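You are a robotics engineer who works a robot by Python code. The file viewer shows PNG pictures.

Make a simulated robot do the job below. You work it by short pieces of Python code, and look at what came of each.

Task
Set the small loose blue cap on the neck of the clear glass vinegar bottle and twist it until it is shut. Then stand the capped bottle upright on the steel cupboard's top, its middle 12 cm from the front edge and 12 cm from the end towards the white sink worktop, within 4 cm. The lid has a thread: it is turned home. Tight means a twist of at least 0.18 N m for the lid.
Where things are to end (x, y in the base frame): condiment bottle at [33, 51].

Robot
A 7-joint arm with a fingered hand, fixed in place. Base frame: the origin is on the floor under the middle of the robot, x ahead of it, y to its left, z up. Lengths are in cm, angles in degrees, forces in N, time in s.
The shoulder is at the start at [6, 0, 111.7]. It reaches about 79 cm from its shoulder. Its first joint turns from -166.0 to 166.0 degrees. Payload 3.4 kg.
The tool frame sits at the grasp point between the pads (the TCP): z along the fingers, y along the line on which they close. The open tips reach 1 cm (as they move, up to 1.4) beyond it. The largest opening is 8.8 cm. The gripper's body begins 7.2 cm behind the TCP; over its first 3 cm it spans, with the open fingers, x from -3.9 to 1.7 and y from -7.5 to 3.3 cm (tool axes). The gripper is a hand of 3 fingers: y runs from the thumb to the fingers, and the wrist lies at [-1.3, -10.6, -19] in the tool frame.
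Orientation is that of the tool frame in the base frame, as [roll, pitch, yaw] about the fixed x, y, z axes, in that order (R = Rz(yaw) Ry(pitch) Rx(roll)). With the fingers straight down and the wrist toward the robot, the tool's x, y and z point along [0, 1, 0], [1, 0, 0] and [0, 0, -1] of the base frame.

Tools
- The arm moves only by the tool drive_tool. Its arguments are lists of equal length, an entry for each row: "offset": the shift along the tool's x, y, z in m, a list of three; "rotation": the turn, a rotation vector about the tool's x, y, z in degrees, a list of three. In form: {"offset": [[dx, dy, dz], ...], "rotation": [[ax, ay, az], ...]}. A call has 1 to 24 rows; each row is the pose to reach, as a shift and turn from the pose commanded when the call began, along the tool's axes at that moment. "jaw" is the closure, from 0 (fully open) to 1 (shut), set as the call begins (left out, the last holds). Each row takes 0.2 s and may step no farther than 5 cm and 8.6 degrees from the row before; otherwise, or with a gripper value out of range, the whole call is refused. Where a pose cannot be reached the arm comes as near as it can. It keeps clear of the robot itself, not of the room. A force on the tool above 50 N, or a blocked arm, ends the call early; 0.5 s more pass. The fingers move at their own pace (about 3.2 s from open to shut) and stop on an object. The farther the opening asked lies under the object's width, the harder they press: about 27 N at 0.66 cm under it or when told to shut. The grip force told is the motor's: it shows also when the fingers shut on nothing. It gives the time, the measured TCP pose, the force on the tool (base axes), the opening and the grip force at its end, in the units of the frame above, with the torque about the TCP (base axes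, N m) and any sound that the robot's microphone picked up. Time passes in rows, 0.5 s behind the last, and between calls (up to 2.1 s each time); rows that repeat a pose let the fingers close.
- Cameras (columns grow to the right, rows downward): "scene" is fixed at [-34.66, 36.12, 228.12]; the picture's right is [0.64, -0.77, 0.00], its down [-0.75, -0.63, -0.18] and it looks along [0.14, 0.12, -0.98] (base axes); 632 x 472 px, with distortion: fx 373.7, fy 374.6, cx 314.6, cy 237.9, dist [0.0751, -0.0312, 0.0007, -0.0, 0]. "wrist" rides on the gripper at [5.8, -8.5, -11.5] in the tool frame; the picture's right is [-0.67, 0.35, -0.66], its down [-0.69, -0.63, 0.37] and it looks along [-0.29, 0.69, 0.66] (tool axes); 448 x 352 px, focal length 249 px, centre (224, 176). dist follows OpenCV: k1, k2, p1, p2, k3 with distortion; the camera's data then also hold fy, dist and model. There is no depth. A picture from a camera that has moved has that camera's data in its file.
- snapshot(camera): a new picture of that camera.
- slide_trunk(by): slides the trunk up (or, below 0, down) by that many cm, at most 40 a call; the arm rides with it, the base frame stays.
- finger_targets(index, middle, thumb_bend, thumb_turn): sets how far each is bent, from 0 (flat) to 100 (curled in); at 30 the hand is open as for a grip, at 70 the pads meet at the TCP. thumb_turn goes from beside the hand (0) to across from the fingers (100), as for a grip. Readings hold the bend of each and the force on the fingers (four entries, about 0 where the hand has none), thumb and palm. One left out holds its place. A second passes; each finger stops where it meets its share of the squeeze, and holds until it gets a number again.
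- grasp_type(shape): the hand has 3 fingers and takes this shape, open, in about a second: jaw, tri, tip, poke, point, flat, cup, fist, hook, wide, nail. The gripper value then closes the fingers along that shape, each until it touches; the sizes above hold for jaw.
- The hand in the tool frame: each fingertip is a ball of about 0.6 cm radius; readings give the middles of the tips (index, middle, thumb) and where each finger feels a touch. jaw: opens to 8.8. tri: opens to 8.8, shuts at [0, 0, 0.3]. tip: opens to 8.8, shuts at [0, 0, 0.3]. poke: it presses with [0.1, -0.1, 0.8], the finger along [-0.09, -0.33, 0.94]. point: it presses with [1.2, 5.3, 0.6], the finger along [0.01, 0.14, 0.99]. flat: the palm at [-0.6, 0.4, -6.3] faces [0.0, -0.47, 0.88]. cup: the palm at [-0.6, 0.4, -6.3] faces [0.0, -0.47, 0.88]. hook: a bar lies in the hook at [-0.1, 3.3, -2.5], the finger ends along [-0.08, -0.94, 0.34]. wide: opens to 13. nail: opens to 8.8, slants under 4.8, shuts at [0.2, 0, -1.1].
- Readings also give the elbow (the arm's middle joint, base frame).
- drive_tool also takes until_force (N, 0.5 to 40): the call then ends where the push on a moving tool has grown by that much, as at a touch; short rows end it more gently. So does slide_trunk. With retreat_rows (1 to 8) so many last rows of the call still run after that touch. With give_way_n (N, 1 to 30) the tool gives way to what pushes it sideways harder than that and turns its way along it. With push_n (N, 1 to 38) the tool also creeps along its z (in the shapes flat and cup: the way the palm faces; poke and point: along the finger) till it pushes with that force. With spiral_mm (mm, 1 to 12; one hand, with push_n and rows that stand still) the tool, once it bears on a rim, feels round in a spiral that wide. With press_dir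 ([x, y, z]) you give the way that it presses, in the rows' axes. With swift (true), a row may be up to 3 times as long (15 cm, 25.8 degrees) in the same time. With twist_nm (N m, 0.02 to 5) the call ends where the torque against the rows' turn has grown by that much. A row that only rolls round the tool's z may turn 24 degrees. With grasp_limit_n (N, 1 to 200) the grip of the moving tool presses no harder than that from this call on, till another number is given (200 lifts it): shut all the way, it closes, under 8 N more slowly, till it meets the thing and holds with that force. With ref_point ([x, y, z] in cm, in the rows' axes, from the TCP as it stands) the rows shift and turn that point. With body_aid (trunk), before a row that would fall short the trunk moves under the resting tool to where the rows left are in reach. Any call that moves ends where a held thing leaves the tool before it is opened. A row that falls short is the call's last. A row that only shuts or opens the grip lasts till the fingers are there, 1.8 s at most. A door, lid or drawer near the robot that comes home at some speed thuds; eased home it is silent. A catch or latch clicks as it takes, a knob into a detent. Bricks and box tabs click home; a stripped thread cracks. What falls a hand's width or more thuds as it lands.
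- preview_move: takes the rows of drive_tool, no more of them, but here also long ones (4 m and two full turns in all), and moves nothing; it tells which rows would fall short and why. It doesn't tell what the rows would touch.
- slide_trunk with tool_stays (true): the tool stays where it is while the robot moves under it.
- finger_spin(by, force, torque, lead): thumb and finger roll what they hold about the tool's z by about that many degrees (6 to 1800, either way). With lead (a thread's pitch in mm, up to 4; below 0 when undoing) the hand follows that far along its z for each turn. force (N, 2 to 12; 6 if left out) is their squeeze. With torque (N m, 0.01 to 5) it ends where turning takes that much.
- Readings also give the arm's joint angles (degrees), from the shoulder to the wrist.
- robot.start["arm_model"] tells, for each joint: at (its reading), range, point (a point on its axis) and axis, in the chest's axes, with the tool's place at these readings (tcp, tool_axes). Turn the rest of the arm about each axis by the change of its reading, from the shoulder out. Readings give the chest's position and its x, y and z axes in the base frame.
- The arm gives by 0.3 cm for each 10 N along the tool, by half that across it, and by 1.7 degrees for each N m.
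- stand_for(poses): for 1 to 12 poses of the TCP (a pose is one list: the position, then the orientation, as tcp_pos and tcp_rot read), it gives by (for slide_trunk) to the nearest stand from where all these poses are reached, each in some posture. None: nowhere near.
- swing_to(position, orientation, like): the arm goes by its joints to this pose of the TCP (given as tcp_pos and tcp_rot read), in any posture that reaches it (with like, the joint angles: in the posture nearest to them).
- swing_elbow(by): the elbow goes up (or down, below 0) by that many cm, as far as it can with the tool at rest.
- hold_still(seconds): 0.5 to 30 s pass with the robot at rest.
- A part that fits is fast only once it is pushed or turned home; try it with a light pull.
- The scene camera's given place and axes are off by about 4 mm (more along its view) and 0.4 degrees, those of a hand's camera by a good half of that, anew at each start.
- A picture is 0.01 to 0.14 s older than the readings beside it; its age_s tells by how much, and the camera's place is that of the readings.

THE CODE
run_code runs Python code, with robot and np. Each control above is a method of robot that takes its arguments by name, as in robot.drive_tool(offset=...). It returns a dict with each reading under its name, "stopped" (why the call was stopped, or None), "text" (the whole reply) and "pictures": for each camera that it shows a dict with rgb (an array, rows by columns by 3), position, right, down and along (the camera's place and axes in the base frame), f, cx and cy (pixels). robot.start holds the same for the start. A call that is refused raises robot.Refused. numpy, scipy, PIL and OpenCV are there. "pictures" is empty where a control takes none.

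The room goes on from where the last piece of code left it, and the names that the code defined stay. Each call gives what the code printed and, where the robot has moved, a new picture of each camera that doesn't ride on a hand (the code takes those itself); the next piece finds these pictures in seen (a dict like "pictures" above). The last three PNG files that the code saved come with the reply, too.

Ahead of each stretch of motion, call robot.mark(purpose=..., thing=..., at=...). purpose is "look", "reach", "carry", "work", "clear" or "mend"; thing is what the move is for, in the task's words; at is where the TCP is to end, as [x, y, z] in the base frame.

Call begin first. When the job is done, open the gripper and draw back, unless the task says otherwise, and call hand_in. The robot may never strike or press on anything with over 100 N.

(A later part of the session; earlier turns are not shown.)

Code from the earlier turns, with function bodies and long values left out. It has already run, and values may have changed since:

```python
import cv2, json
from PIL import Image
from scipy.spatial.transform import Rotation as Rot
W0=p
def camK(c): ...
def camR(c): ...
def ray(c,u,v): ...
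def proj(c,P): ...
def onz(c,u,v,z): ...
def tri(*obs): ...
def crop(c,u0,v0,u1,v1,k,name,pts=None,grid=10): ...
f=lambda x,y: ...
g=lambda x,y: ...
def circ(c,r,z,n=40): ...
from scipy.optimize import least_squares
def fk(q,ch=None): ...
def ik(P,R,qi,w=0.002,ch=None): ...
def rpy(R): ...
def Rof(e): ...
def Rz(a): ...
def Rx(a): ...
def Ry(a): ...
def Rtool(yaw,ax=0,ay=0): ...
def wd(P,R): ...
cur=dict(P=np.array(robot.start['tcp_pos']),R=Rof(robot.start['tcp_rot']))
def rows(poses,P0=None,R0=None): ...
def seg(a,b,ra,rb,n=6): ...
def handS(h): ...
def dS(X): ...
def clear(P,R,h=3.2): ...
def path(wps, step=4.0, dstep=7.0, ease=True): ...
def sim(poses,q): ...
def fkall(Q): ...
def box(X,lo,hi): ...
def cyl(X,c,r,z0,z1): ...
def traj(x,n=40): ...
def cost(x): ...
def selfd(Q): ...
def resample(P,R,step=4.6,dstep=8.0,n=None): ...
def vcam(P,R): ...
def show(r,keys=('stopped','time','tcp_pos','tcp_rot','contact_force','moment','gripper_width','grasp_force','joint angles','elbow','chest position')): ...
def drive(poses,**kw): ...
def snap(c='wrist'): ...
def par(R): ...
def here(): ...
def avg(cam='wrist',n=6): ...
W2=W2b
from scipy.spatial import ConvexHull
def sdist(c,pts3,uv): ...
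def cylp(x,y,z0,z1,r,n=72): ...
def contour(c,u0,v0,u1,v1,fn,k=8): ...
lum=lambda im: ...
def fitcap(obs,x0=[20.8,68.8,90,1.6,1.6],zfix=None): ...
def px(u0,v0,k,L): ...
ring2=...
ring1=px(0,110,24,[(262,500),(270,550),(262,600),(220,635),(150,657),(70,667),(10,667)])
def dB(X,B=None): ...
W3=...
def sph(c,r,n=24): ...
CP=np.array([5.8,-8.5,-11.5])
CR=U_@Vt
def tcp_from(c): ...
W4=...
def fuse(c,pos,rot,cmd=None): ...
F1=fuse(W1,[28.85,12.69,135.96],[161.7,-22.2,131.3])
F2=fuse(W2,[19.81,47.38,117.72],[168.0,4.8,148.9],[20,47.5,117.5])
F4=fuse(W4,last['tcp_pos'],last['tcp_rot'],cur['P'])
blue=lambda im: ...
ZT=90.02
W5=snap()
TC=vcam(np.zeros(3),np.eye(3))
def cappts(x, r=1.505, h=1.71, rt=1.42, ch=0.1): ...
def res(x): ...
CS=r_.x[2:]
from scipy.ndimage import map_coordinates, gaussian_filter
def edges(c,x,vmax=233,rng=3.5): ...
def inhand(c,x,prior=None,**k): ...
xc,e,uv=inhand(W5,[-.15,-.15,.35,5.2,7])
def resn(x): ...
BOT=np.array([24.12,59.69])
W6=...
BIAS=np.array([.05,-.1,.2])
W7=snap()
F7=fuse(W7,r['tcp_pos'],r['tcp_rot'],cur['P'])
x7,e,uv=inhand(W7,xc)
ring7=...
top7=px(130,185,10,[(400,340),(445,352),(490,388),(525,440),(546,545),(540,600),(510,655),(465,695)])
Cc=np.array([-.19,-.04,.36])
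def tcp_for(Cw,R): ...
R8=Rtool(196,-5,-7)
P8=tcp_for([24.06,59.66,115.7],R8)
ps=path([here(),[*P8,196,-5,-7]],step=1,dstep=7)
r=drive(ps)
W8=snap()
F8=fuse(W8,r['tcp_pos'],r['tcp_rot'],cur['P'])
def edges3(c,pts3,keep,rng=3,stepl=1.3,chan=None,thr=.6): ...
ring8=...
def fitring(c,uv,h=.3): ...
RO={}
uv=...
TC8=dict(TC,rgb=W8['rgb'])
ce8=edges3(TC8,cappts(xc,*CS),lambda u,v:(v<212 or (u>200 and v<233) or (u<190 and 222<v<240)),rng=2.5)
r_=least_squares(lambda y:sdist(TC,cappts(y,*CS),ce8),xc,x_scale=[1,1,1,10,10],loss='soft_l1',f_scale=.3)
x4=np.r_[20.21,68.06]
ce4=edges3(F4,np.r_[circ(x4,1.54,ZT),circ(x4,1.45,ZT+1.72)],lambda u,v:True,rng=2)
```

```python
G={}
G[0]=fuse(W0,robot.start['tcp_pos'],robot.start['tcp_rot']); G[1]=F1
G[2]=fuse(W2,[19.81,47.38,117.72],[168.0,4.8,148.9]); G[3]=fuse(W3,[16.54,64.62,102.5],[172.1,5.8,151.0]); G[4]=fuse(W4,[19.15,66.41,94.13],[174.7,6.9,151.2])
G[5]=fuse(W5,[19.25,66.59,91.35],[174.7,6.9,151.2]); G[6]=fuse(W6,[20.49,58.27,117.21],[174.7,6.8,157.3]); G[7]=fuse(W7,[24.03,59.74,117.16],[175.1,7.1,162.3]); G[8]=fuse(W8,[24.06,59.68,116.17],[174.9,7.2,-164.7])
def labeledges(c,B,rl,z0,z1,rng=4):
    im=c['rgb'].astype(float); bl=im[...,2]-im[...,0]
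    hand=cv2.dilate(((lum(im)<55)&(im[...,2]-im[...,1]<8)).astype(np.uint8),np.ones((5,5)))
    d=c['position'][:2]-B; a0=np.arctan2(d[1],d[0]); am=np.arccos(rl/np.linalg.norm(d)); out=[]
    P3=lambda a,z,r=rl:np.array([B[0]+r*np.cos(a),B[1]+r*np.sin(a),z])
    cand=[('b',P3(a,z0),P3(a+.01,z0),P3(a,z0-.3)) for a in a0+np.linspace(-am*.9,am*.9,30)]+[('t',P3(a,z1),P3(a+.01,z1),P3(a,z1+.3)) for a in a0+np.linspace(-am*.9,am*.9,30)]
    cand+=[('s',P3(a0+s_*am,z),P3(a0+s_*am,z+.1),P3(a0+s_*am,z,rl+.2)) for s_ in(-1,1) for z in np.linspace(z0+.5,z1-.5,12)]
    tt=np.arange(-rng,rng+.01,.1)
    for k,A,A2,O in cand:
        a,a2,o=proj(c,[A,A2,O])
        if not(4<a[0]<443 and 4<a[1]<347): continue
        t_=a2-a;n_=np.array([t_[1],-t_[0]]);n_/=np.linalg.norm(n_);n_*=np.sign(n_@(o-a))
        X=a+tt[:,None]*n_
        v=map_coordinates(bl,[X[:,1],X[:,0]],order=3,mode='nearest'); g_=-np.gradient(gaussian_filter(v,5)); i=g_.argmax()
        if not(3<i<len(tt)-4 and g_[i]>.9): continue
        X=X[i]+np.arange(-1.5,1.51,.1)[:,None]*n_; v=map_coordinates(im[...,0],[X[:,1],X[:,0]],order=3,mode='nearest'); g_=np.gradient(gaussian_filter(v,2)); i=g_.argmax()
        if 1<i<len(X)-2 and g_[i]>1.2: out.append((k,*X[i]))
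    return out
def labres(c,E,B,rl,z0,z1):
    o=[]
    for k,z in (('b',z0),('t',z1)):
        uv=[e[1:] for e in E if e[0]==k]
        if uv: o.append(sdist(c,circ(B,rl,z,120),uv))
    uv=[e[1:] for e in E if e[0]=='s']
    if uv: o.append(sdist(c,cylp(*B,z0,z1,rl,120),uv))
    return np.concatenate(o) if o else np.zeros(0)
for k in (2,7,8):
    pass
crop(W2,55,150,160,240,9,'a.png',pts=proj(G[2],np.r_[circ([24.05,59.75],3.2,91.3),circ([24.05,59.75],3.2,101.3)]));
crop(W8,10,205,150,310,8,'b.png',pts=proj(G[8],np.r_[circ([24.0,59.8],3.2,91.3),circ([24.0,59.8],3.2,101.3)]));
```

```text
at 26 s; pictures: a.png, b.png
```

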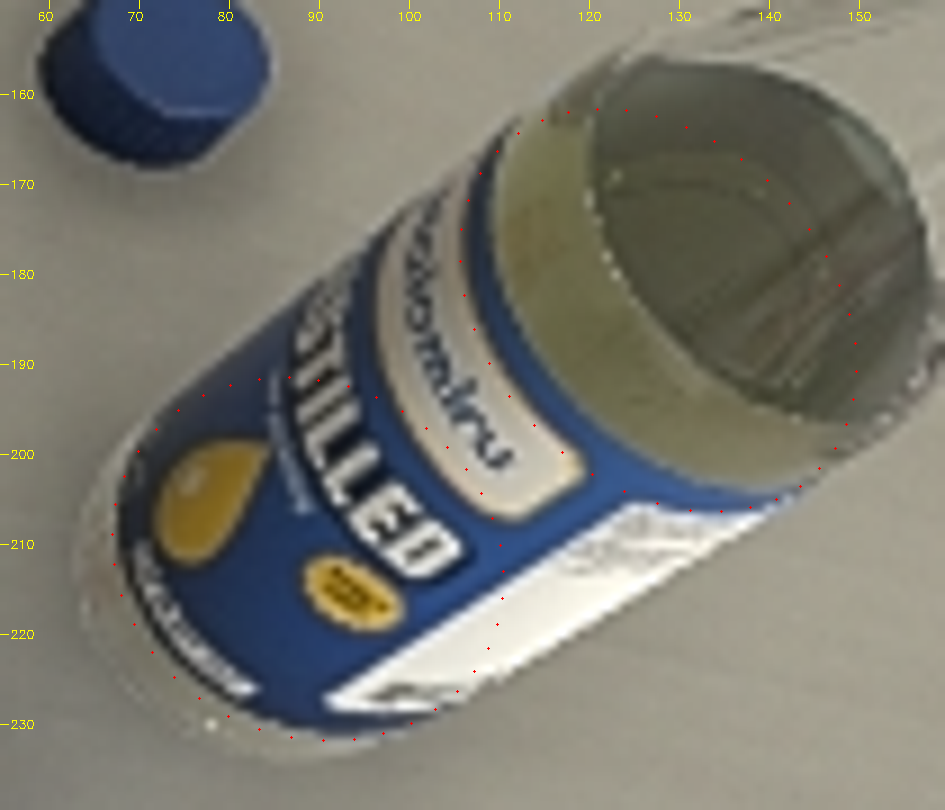

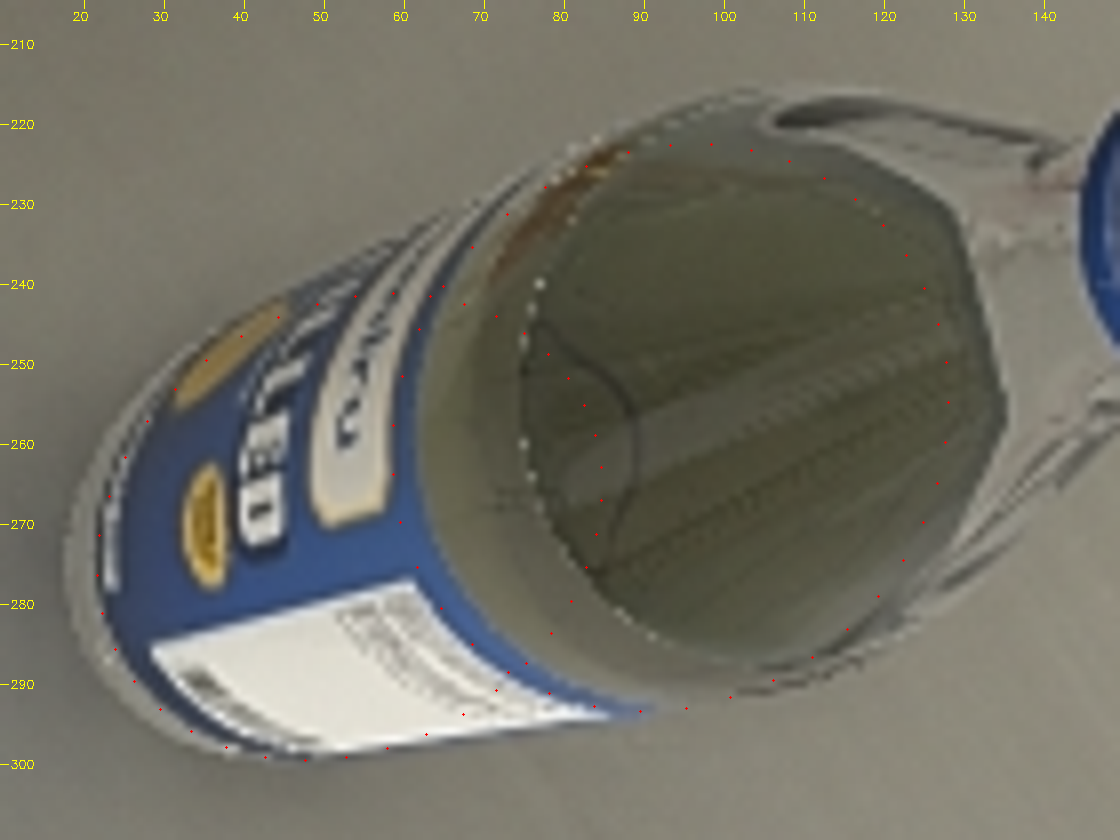

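```python
B0=np.array([24.0,59.78])
LE={k:labeledges(G[k],B0,3.2,91.4,101.9,rng=3.5) for k in G}
LE[3]=[e for e in LE[3] if e[2]>322 or (e[0]=='t' and e[2]>285)]; LE[4]=[e for e in LE[4] if e[0]=='b' and e[2]>305]; LE[5]=[e for e in LE[5] if e[0]=='b']
print({k:len(v) for k,v in LE.items()})
ce3=edges3(G[3],np.r_[circ([20.25,67.9],1.54,ZT),circ([20.25,67.9],1.45,ZT+1.72)],lambda u,v:True,rng=3.5)
ce2=edges3(G[2],np.r_[circ([20.16,68.2],1.54,ZT),circ([20.16,68.2],1.45,ZT+1.72)],lambda u,v:True,rng=3)
good=lambda uv:uv[~(((uv[:,0]>206)&(uv[:,0]<211.5))|((uv[:,0]>223)&(uv[:,1]<213)))]
ce8g=good(ce8); ce5g=good(edges3(dict(TC,rgb=W5['rgb']),cappts(xc,*CS),lambda u,v:v<233 or (u<190 and v<241),rng=2.5,thr=.4))
RE={1:ring1,2:ring2,7:RO['7'],8:RO['8']}
def capshape(r,h,ch,n=72):
    return np.concatenate([circ((0,0),r,0,n)]+[circ((0,0),r-ch+ch*np.cos(a),h-ch+ch*np.sin(a),n) for a in (0,.5,1.0,1.57)])
def unpack(x):
    cams={}
    mR=CR@Rot.from_rotvec(np.radians(x[3:6])).as_matrix(); mP=CP+x[:3]; T_={}
    for k in G:
        d=x[32+6*k:38+6*k]; P=G[k]['P']+d[:3]; R=Rot.from_rotvec(np.radians(d[3:])).as_matrix()@G[k]['R']; M=mR@R.T
        cams[k]=dict(position=P+R@mP,right=M[0],down=M[1],along=M[2],f=248.9,cx=223.5,cy=175.5); T_[k]=(P,R)
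    return cams,T_
def BA(x):
    cams,T_=unpack(x); B=x[6:8]; o=[]
    for k in G: o.append(labres(cams[k],LE[k],B,*x[8:11])/1.0)
    for k in RE: o.append(sdist(cams[k],cylp(*B,x[11]-x[12],x[11],x[13]),RE[k])/.5)
    sh=capshape(*x[17:20])
    for k,uv in ((2,ce2),(3,ce3),(4,ce4)): o.append(sdist(cams[k],sh+x[14:17],uv)/.7)
    for k,uv,y in ((5,ce5g,x[20:25]),(8,ce8g,x[25:30])): o.append(sdist(cams[k],sh@(Rx(y[3])@Ry(y[4])).T+y[:3],uv)/.5)
    o=np.concatenate(o); o=np.sign(o)*np.sqrt(2*np.log1p(o**2/2))
    return np.r_[o,x[:3]/.15,x[3:6]/.2,x[30:32],(x[32:].reshape(-1,6)/[.07,.07,.07,.12,.12,.12]).ravel()]
x0=np.r_[np.zeros(6),B0,3.2,91.4,101.9,111.65,.35,1.55,20.2,68.05,90.02,1.52,1.72,.15,19.35,66.6,90.05,0,0,24.3,59.8,114.8,0,0,0,0,np.zeros(54)]
import time;t0=time.time()
rb=least_squares(lambda d:BA(x0+d),np.zeros(len(x0)),diff_step=None,max_nfev=25); xb=x0+rb.x; print(time.time()-t0,rb.cost)
sd=np.sqrt(np.diag(np.linalg.inv(rb.jac.T@rb.jac)))
for n,a,b in (('mount',0,6),('bottle',6,8),('label',8,11),('ring',11,14),('cap',14,20),('cap5',20,25),('cap8',25,30)): print(n,xb[a:b],sd[a:b])
print(xb[32:].reshape(-1,6)); cams,T_=unpack(xb)
for k,y in ((5,xb[20:25]),(8,xb[25:30])): print(T_[k][0],T_[k][1].T@(y[:3]+Rx(y[3])@Ry(y[4])@[0,0,.86]-T_[k][0]))
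```

```text
{0: 39, 1: 33, 2: 52, 3: 9, 4: 0, 5: 0, 6: 54, 7: 45, 8: 54}
10.23868703842163 114.36631520493373
mount [ 0.13 -0.04  0.02 -0.03 -0.02  0.23] [0.09 0.09 0.14 0.1  0.09 0.14]
bottle [23.77 59.6 ] [0.1  0.09]
label [  3.18  91.91 102.28] [0.02 0.17 0.15]
ring [111.88   0.44   1.52] [0.16 0.07 0.01]
cap [19.96 68.01 90.24  1.53  1.89  0.47] [0.1  0.11 0.19 0.01 0.05 0.07]
cap5 [19.14 66.58 90.26 -0.13  1.85] [0.19 0.14 0.21 1.36 2.06]
cap8 [ 24.25  59.48 115.01   1.36   0.13] [0.11 0.2  0.2  2.65 1.21]
[[ 0.01 -0.01  0.01  0.03 -0.02 -0.03]
 [-0.01  0.01  0.01  0.02 -0.09  0.02]
 [ 0.01  0.01  0.05 -0.1  -0.02  0.03]
 [-0.01  0.08 -0.    0.09 -0.01 -0.  ]
 [ 0.02 -0.01  0.02  0.   -0.01 -0.  ]
 [ 0.    0.   -0.    0.    0.    0.  ]
 [-0.   -0.05 -0.01 -0.15 -0.01 -0.01]
 [-0.05 -0.01 -0.06 -0.1  -0.06 -0.  ]
 [ 0.03 -0.02 -0.03  0.06  0.2   0.  ]]
[19.23 66.74 91.35] [ 0.02 -0.19  0.21]
[ 24.15  59.61 116.13] [-0.03 -0.2   0.25]
at 26 s; pictures: none, as the robot has not moved
```

```python
P0=cur['P'].copy(); d=np.array([-.46,.12,-1.05])
ps=[(P0+d*[s_,s_,t_],R8) for s_,t_ in ((.5,.3),(.9,.7),(1,1))]
r=drive(ps); show(r); print(r['fingertips'],r['finger forces'])
W9=snap(); G9=fuse(W9,r['tcp_pos'],r['tcp_rot'])
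mR=CR@Rot.from_rotvec(np.radians(xb[3:6])).as_matrix(); mP=CP+xb[:3]
def ccam(P,R,rgb=None):
    M=mR@R.T; return dict(position=P+R@mP,right=M[0],down=M[1],along=M[2],f=248.9,cx=223.5,cy=175.5,rgb=rgb,P=P,R=R)
BOT=xb[6:8].copy(); ZR,HR,RR_=xb[11:14]; SHP=capshape(*xb[17:20])
def ringfit(c,keep,x=None):
    x=np.r_[BOT,ZR] if x is None else x
    for rng in (5,2):
        e_=edges3(c,cylp(x[0],x[1],x[2]-HR,x[2],RR_),keep,rng=rng)
        r_=least_squares(lambda y:sdist(c,cylp(x[0]+y[0],x[1]+y[1],x[2]+y[2]-HR,x[2]+y[2],RR_),e_),np.zeros(3),loss='soft_l1',f_scale=.3); x=x+r_.x
    return x,np.std(r_.fun),e_
C9=ccam(G9['P'],G9['R'],W9['rgb'])
xr,e,e_=ringfit(C9,lambda u,v:u<176 or (v>255 and u<184)); print('ring',xr,e,len(e_))
cb=np.mean([T_[k][1].T@(y[:3]-T_[k][0]) for k,y in ((5,xb[20:25]),(8,xb[25:30]))],0); print('cap bottom',C9['P']+C9['R']@cb,cb)
crop(W9,140,185,245,275,10,'b.png',grid=5,pts=np.r_[e_,proj(C9,circ(xr,1.53,(C9['P']+C9['R']@cb)[2]))]);
```

```text
{'stopped': None, 'time': 27.2, 'tcp_pos': [23.54, 59.83, 114.99], 'tcp_rot': [174.9, 7.2, -164.7], 'contact_force': [-0.6, -0.1, -0.8], 'moment': [0.02, -0.01, 0.0], 'gripper_width': 2.39, 'grasp_force': 14.3, 'joint angles': [-62.7, 45.1, 10.9, 41.6, 14.2, 56.5, -44.0], 'elbow': [14.91, 18.64, 127.69], 'chest position': [-0.06, 0.16, 111.54]}
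[[0.4, 1.6, 0.32], [-0.9, 1.55, 0.43], [0.07, -2.12, 0.18]] [9.0, 4.7, 0.0, 0.0, 12.5, 0.0]
ring [ 23.75  59.62 111.81] 0.14324668134024168 58
cap bottom [ 23.63  59.67 113.91] [ 0.11 -0.27  1.08]
at 27 s; pictures: scene, b.png
```

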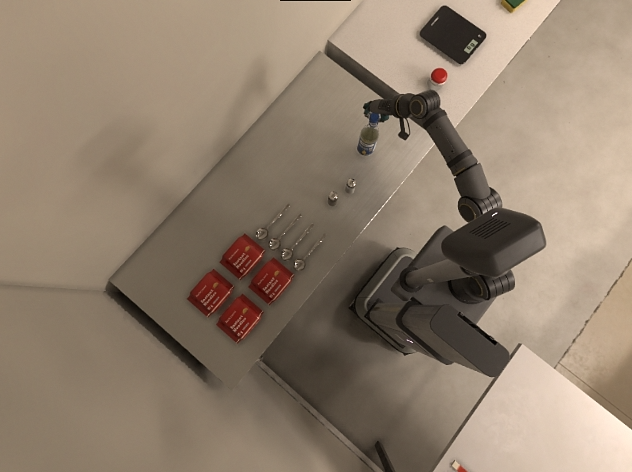

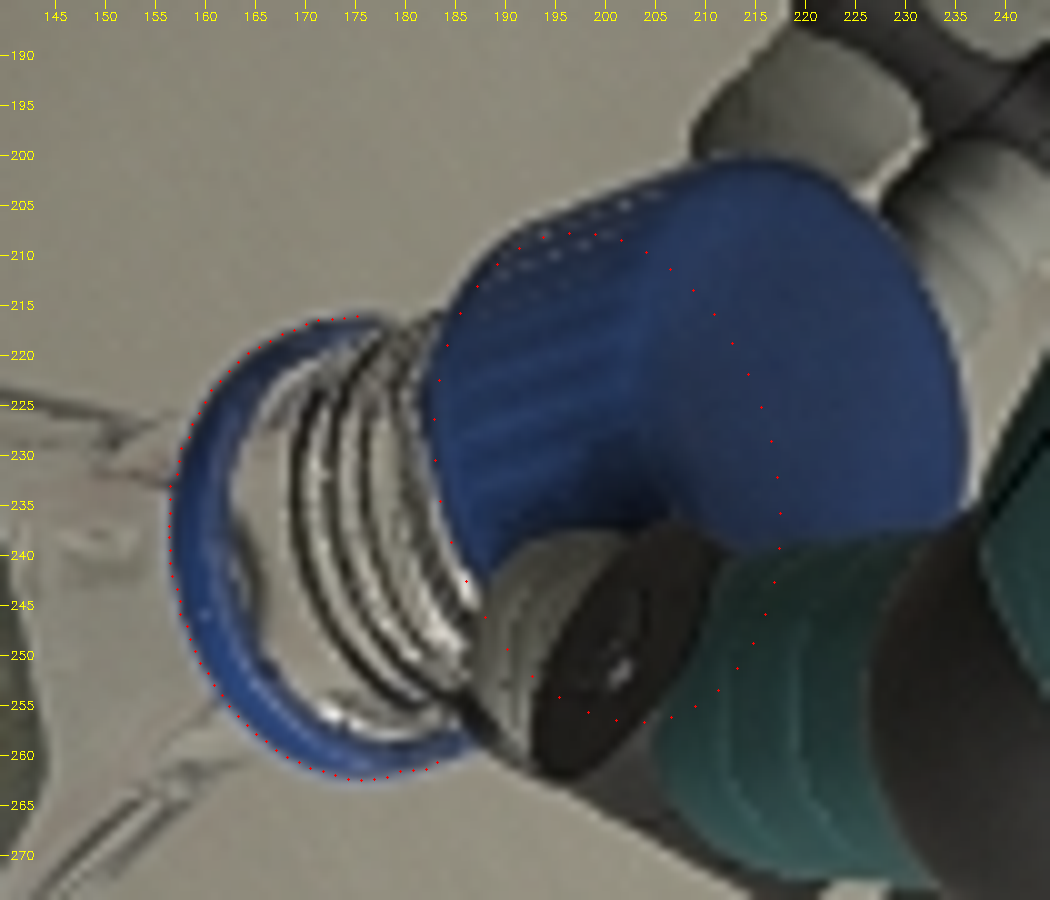

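```python
P0=cur['P'].copy()
zs=np.arange(.2,2.21,.2)
ps=[(P0+[.1*min(z/.3,1),-.03*min(z/.3,1),-z],R8) for z in zs]
r=drive(ps,until_force=3); print(r['text']); Pxy=ps[-1][0][:2].copy()
W10=snap(); G10=fuse(W10,r['tcp_pos'],r['tcp_rot']); C10=ccam(G10['P'],G10['R'],W10['rgb'])
print('cap bottom',C10['P']+C10['R']@cb)
crop(W10,140,185,245,275,10,'b.png',grid=5,pts=proj(C10,circ(BOT,RR_,ZR-HR))); crop(W10,0,0,448,352,2,'a.png',grid=50);
```

```text
time: 28.9
tcp_pos: [23.48, 59.72, 114.62]
tcp_rot: [175.0, 7.2, -164.7]
contact_force: [0.7, -0.2, 1.2]
moment: [-0.05, 0.02, 0.01]
gripper_width: 2.46
grasp_force: 13.9
shape: jaw
bend: [61.0, 61.0, 57.0, 100.0]
finger forces: [9.4, 5.0, 0.0, 0.0, 13.5, 0.0]
fingertips: [[0.4, 1.6, 0.32], [-0.85, 1.7, 0.31], [0.09, -2.12, 0.18]]
touch: [[0.32, 1.38, 0.22], [-0.81, 1.33, 0.24], [-0.03, -1.68, 0.18]]
joint angles: [-62.6, 44.8, 11.1, 43.0, 14.3, 55.5, -44.4]
elbow: [15.19, 18.84, 127.79]
joints allow a turn about the tool's z of: [90.0, -10.0]
trunk travel left (down, up): [-59.0, 0.0]
chest position: [-0.06, 0.14, 111.54]
chest axes: [[1.0, 0.0, 0.0005], [0.0, 1.0, -0.0014], [-0.0005, 0.0014, 1.0]]
stopped in row 6: the force on the tool changed by as much as was asked; the commanded pose now lies on the row's line, as far along as the tool got
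cap bottom [ 23.53  59.63 113.44]
at 29 s; pictures: scene, b.png, a.png
```

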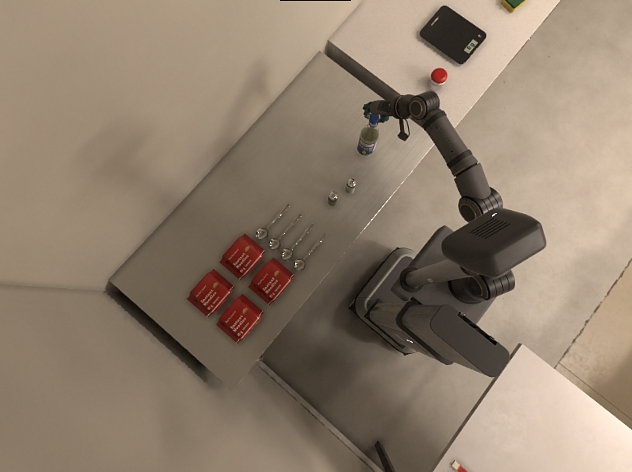

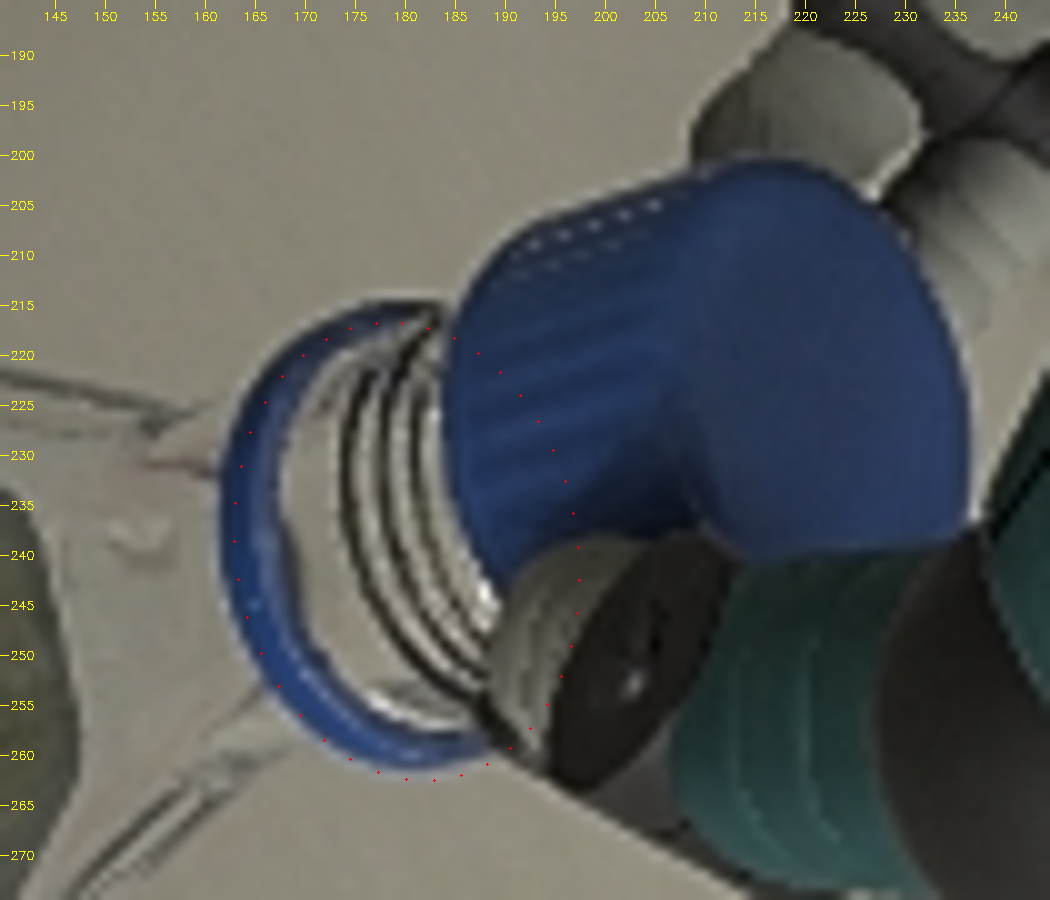

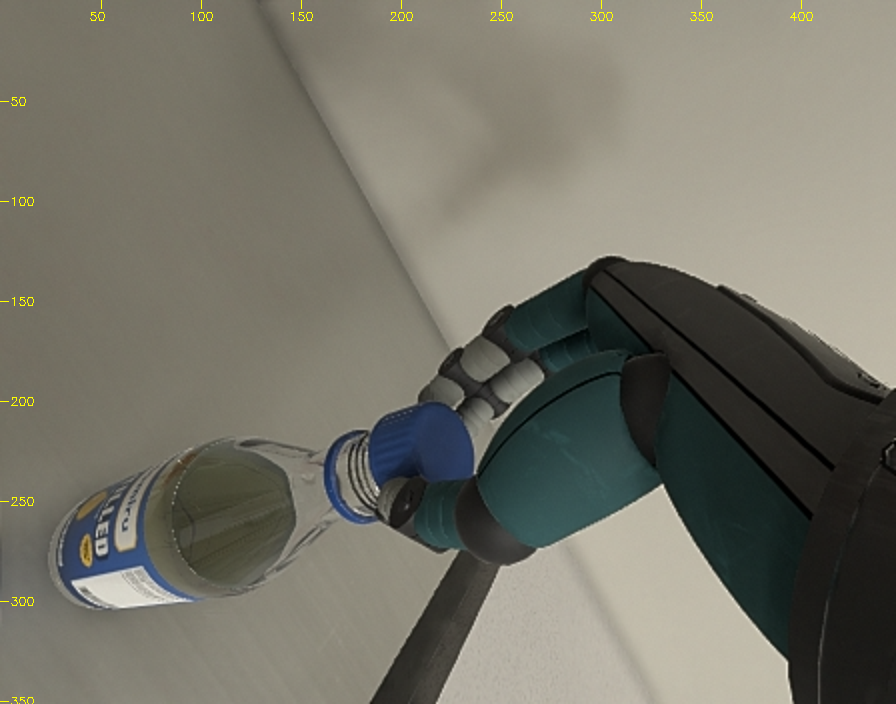

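```python
xr,e,e_=ringfit(C10,lambda u,v:u<180 or (v>255 and u<186)); print('ring',xr,e,len(e_), 'cam',C10['position'])
def capfit(c,y0,keep=lambda u,v:(v<213 or (u>200 and v<233) or (u<192 and 216<v<240))):
    y=np.array(y0,float); M=lambda y:SHP@(Rx(y[3])@Ry(y[4])).T+y[:3]
    for rng in (4,2):
        uv=good(edges3(c,M(y),keep,rng=rng,thr=.5))
        r_=least_squares(lambda d:sdist(c,M(y+d),uv),np.zeros(5),loss='soft_l1',f_scale=.3); y=y+r_.x
    return y,np.std(r_.fun),uv
for c in (C9,C10):
    y,e,uv=capfit(c,np.r_[c['P']+c['R']@cb,0,0]); print(y,e)
a=crop(W9,170,190,245,265,8,'a.png',grid=5); b=crop(W10,170,190,245,265,8,'a.png',grid=5)
Image.fromarray((255*(np.c_[a.transpose(0,2,1),b.transpose(0,2,1)].transpose(0,2,1)/160).clip(0,1)).astype(np.uint8)).save('a.png')
```

```text
ring [ 23.66  59.57 111.84] 0.11768667460806653 57 cam [ 19.01  48.7  124.39]
[ 23.65  59.69 113.88   1.06  -0.29] 0.37668205343405425
[ 23.54  59.51 113.57   9.34  -3.45] 0.5281954148278291
at 29 s; pictures: a.png
```

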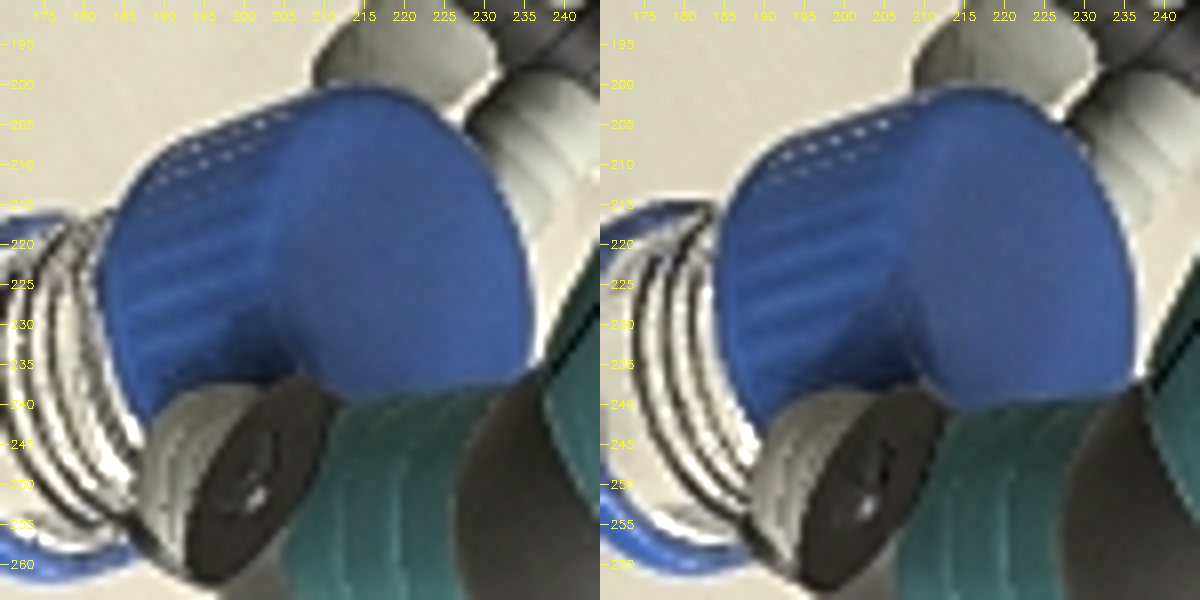

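```python
cur['R']=R8; P0=cur['P'].copy()
ps=[(P0+[0,-.05,.2],R8),(P0+[.03,-.33,.22],R8)]
r=drive(ps); show(r); print(r['fingertips'],r['touch'])
def look(r):
    W=snap(); g_=fuse(W,r['tcp_pos'],r['tcp_rot']); return ccam(g_['P'],g_['R'],W['rgb'])
C11=look(r)
xr,e,e_=ringfit(C11,lambda u,v:u<180 or (v>253 and u<185)); print('ring',xr,e,len(e_),'cap',C11['P']+C11['R']@cb)
def pair(c1,c2,name='a.png',box=(155,190,245,270),k=8):
    a=crop(c1,*box,k,name,grid=5); b=crop(c2,*box,k,name,grid=5)
    Image.fromarray((255*(np.concatenate([a,b],1)/190).clip(0,1)).astype(np.uint8)).save(name)
pair(C9,C11)
```

```text
{'stopped': None, 'time': 29.7, 'tcp_pos': [23.63, 59.53, 114.78], 'tcp_rot': [174.9, 7.2, -164.7], 'contact_force': [0.2, 0.2, 0.2], 'moment': [-0.02, 0.01, 0.0], 'gripper_width': 2.46, 'grasp_force': 13.5, 'joint angles': [-62.0, 43.5, 11.4, 44.9, 14.6, 55.0, -44.8], 'elbow': [15.02, 18.36, 128.18], 'chest position': [-0.06, 0.15, 111.54]}
[[0.4, 1.6, 0.32], [-0.93, 1.56, 0.22], [0.09, -2.12, 0.18]] [[0.29, 1.37, 0.27], [-0.81, 1.32, 0.25], [-0.08, -1.69, 0.16]]
ring [ 23.74  59.66 111.91] 0.15432983909727965 52 cap [ 23.63  59.32 113.74]
at 30 s; pictures: scene, a.png
```

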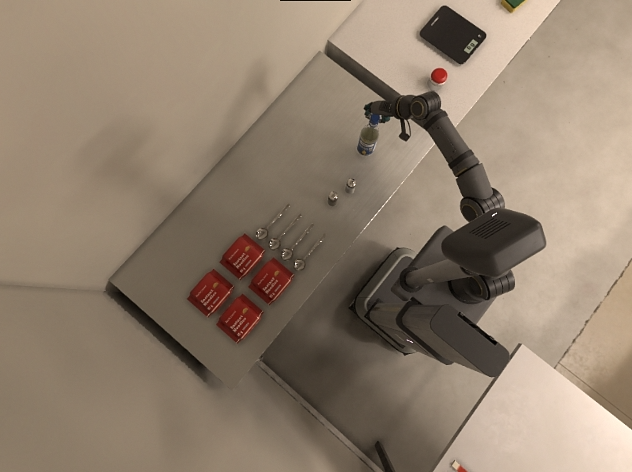

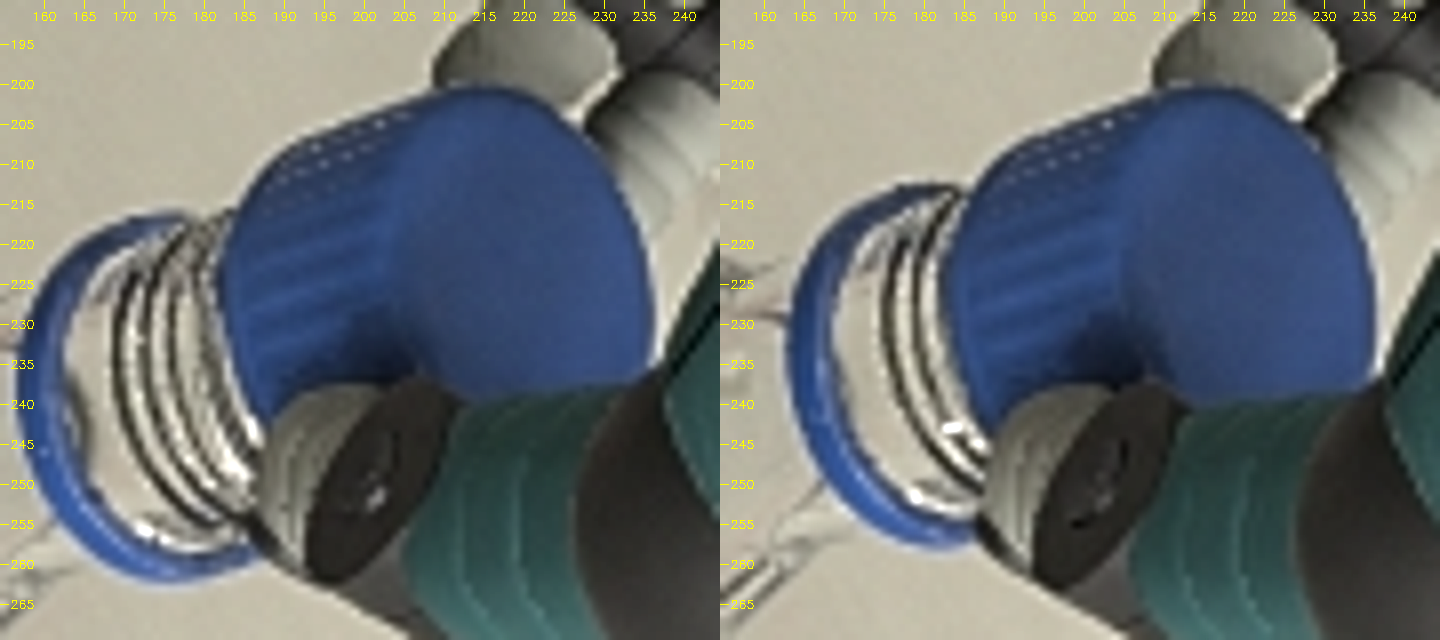

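```python
P0=cur['P'].copy()
ps=[(P0+[0,0,-z],R8) for z in np.arange(.15,2.0,.15)]
r=drive(ps,until_force=3); print(r['text']); cur['R']=R8
C12=look(r); print('cap bottom',C12['P']+C12['R']@cb)
pair(C11,C12)
```

```text
time: 31.1
tcp_pos: [23.64, 59.47, 114.51]
tcp_rot: [174.9, 7.2, -164.7]
contact_force: [-0.2, -0.7, 0.7]
moment: [0.02, 0.02, -0.01]
gripper_width: 2.46
grasp_force: 14.2
shape: jaw
bend: [61.0, 61.0, 55.0, 100.0]
finger forces: [9.3, 5.1, 0.1, 0.0, 13.4, 0.1]
fingertips: [[0.4, 1.6, 0.32], [-0.93, 1.56, 0.22], [0.09, -2.12, 0.18]]
touch: [[0.25, 1.29, 0.28], [-0.88, 1.29, 0.22], [-0.02, -1.7, 0.2]]
joint angles: [-61.9, 43.6, 11.5, 45.1, 14.6, 54.7, -44.9]
elbow: [14.98, 18.13, 128.15]
joints allow a turn about the tool's z of: [90.0, -10.0]
trunk travel left (down, up): [-59.0, 0.0]
chest position: [-0.06, 0.14, 111.54]
chest axes: [[1.0, 0.0, 0.0006], [0.0, 1.0, -0.0013], [-0.0006, 0.0013, 1.0]]
stopped in row 5: the force on the tool changed by as much as was asked; the commanded pose now lies on the row's line, as far along as the tool got
cap bottom [ 23.75  59.26 113.47]
at 31 s; pictures: scene, a.png
```

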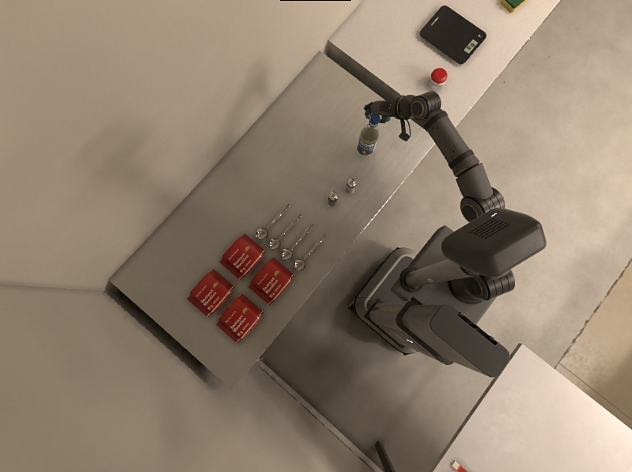

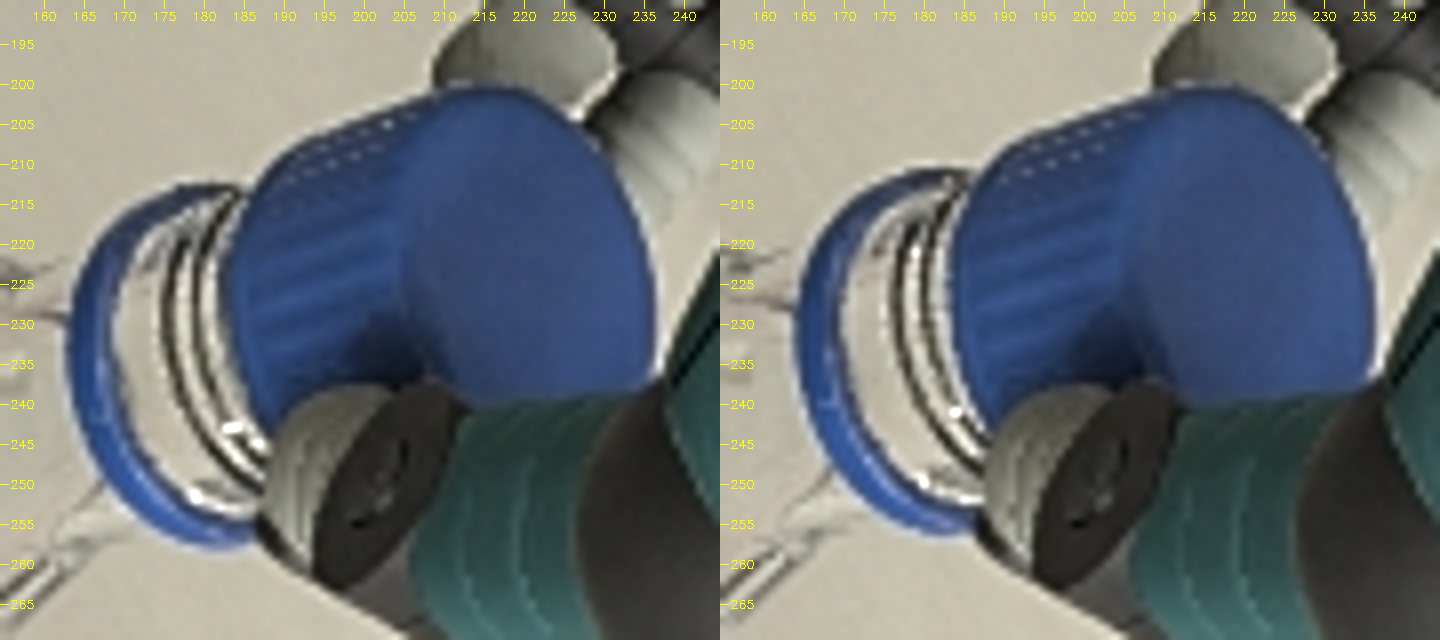

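```python
xr,e,e_=ringfit(C12,lambda u,v:u<180 or (v>250 and u<185)); print('ring',xr,e,len(e_),'cap',C12['P']+C12['R']@cb)
S12=avg('scene',6); crop(S12,355,95,400,160,14,'c.png',grid=5)
C12['rgb']=avg('wrist',5)['rgb']
A=lum(C11['rgb'].astype(float));B_=lum(C12['rgb'].astype(float))
crop(dict(rgb=np.stack([A,B_,B_],-1).__mul__(2.2).clip(0,255).astype(np.uint8)),155,175,265,275,10,'a.png',grid=5)
# neck geometry in view 7
C7=dict(cams[7],rgb=W7['rgb'])
top7b=np.r_[top7,px(130,185,10,[(283,520),(290,450),(320,385),(298,600),(340,668),(400,703)])]
r_=least_squares(lambda x:sdist(C7,circ(BOT,x[0],x[1],90),top7b),[1.25,113.4],diff_step=1e-5);print(r_.x,r_.fun)
crop(W7,130,210,195,270,16,'b.png',grid=5,pts=proj(C7,np.r_[circ(BOT,*r_.x),circ(BOT,RR_,ZR)]));
```

```text
ring [ 23.76  59.57 111.85] 0.12442286321422656 50 cap [ 23.75  59.26 113.47]
[  1.19 113.39] [ 0.65  0.32 -0.19 -0.36 -0.51 -0.18 -0.19  0.44 -0.71 -0.66 -0.13 -0.22
  0.44  0.79]
at 31 s; pictures: c.png, a.png, b.png
```

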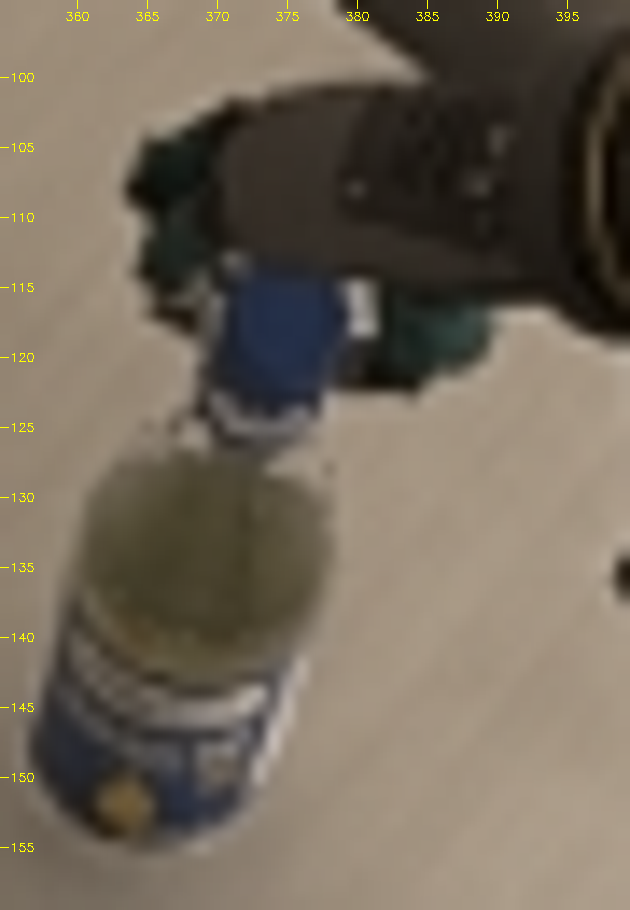

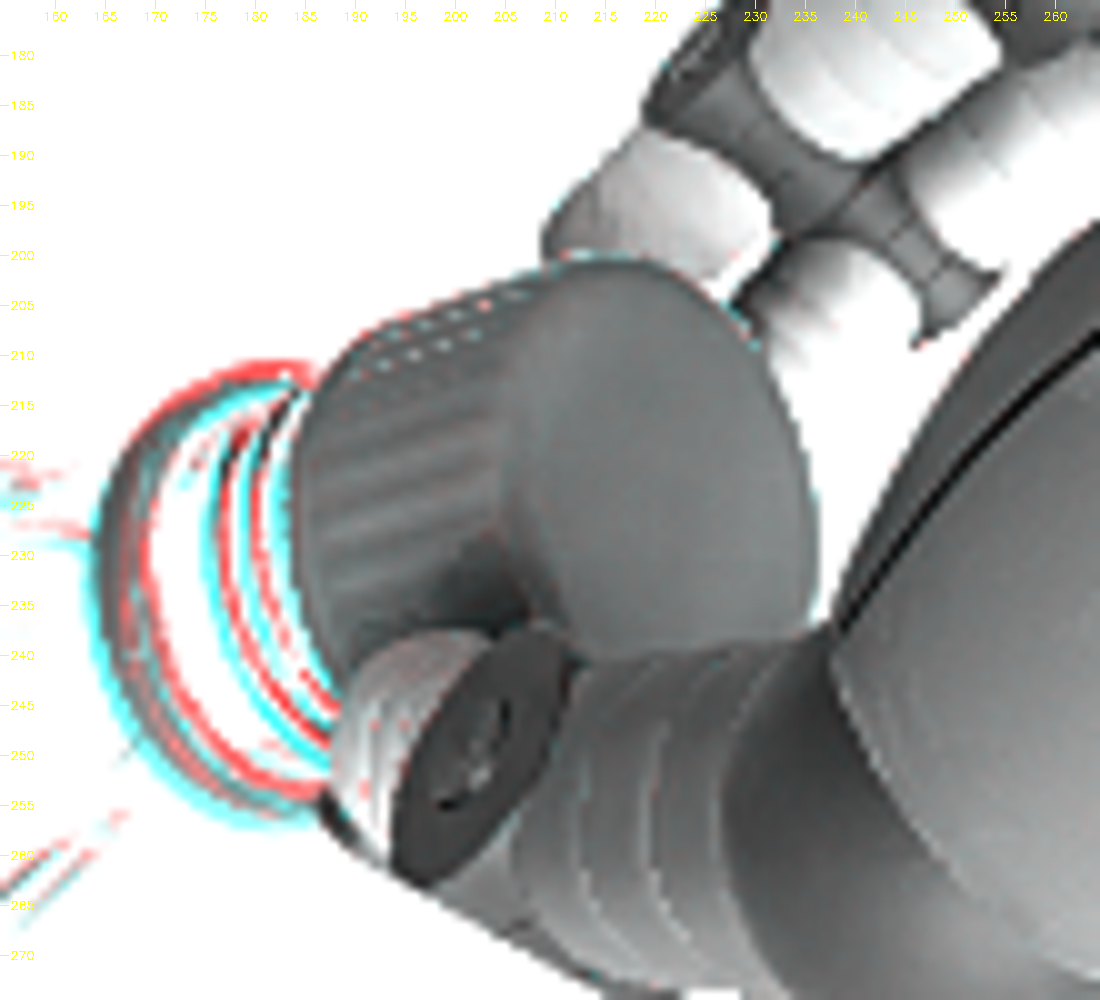

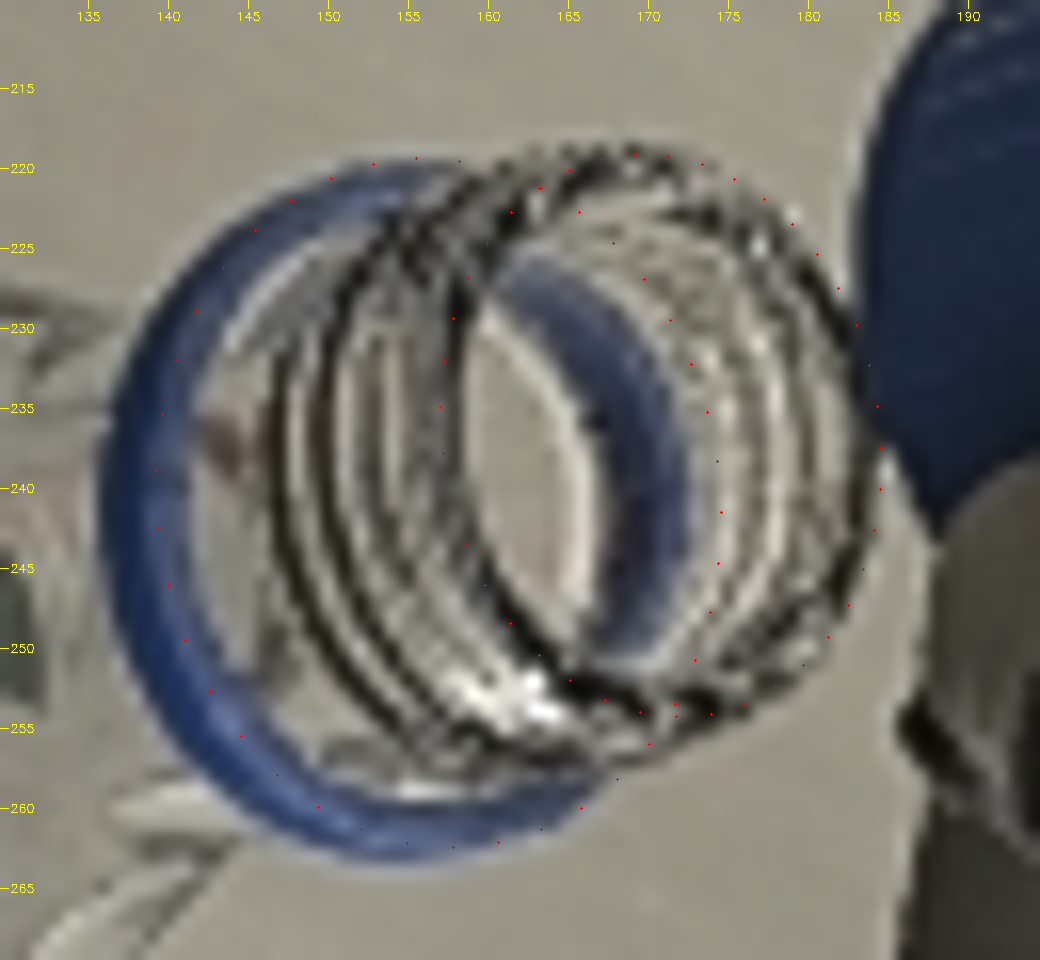

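```python
P0=cur['P'].copy(); d=np.array([-.07,.2,0])
dn=lambda:(cur['R'].T@[0,0,-1.]).tolist()
ps=[(P0+d*min(i/6,1),R8) for i in range(1,13)]
r=drive(ps,push_n=2.5,press_dir=dn()); print(r['text']); cur['R']=R8
C13=look(r); print('cap bottom',C13['P']+C13['R']@cb)
pair(C12,C13)
```

```text
time: 34.2
tcp_pos: [23.6, 59.64, 113.65]
tcp_rot: [174.9, 7.2, -164.7]
contact_force: [0.6, 0.7, -0.5]
mean force: [-0.31, -0.25, -0.11]
moment: [-0.02, 0.04, -0.01]
gripper_width: 2.46
grasp_force: 14.0
shape: jaw
bend: [61.0, 61.0, 55.0, 100.0]
finger forces: [9.3, 4.9, 0.0, 0.1, 13.2, 0.0]
fingertips: [[0.4, 1.6, 0.32], [-0.93, 1.56, 0.22], [0.09, -2.12, 0.18]]
touch: [[0.3, 1.36, 0.3], [-0.81, 1.24, 0.19], [0.04, -1.69, 0.17]]
joint angles: [-61.8, 43.4, 11.7, 47.0, 14.7, 53.0, -45.4]
elbow: [14.99, 18.11, 128.47]
joints allow a turn about the tool's z of: [90.0, -10.0]
trunk travel left (down, up): [-59.0, 0.0]
chest position: [-0.06, 0.16, 111.54]
chest axes: [[1.0, 0.0, 0.0005], [0.0, 1.0, -0.0015], [-0.0005, 0.0015, 1.0]]
cap bottom [ 23.63  59.37 112.58]
at 34 s; pictures: scene, a.png
```

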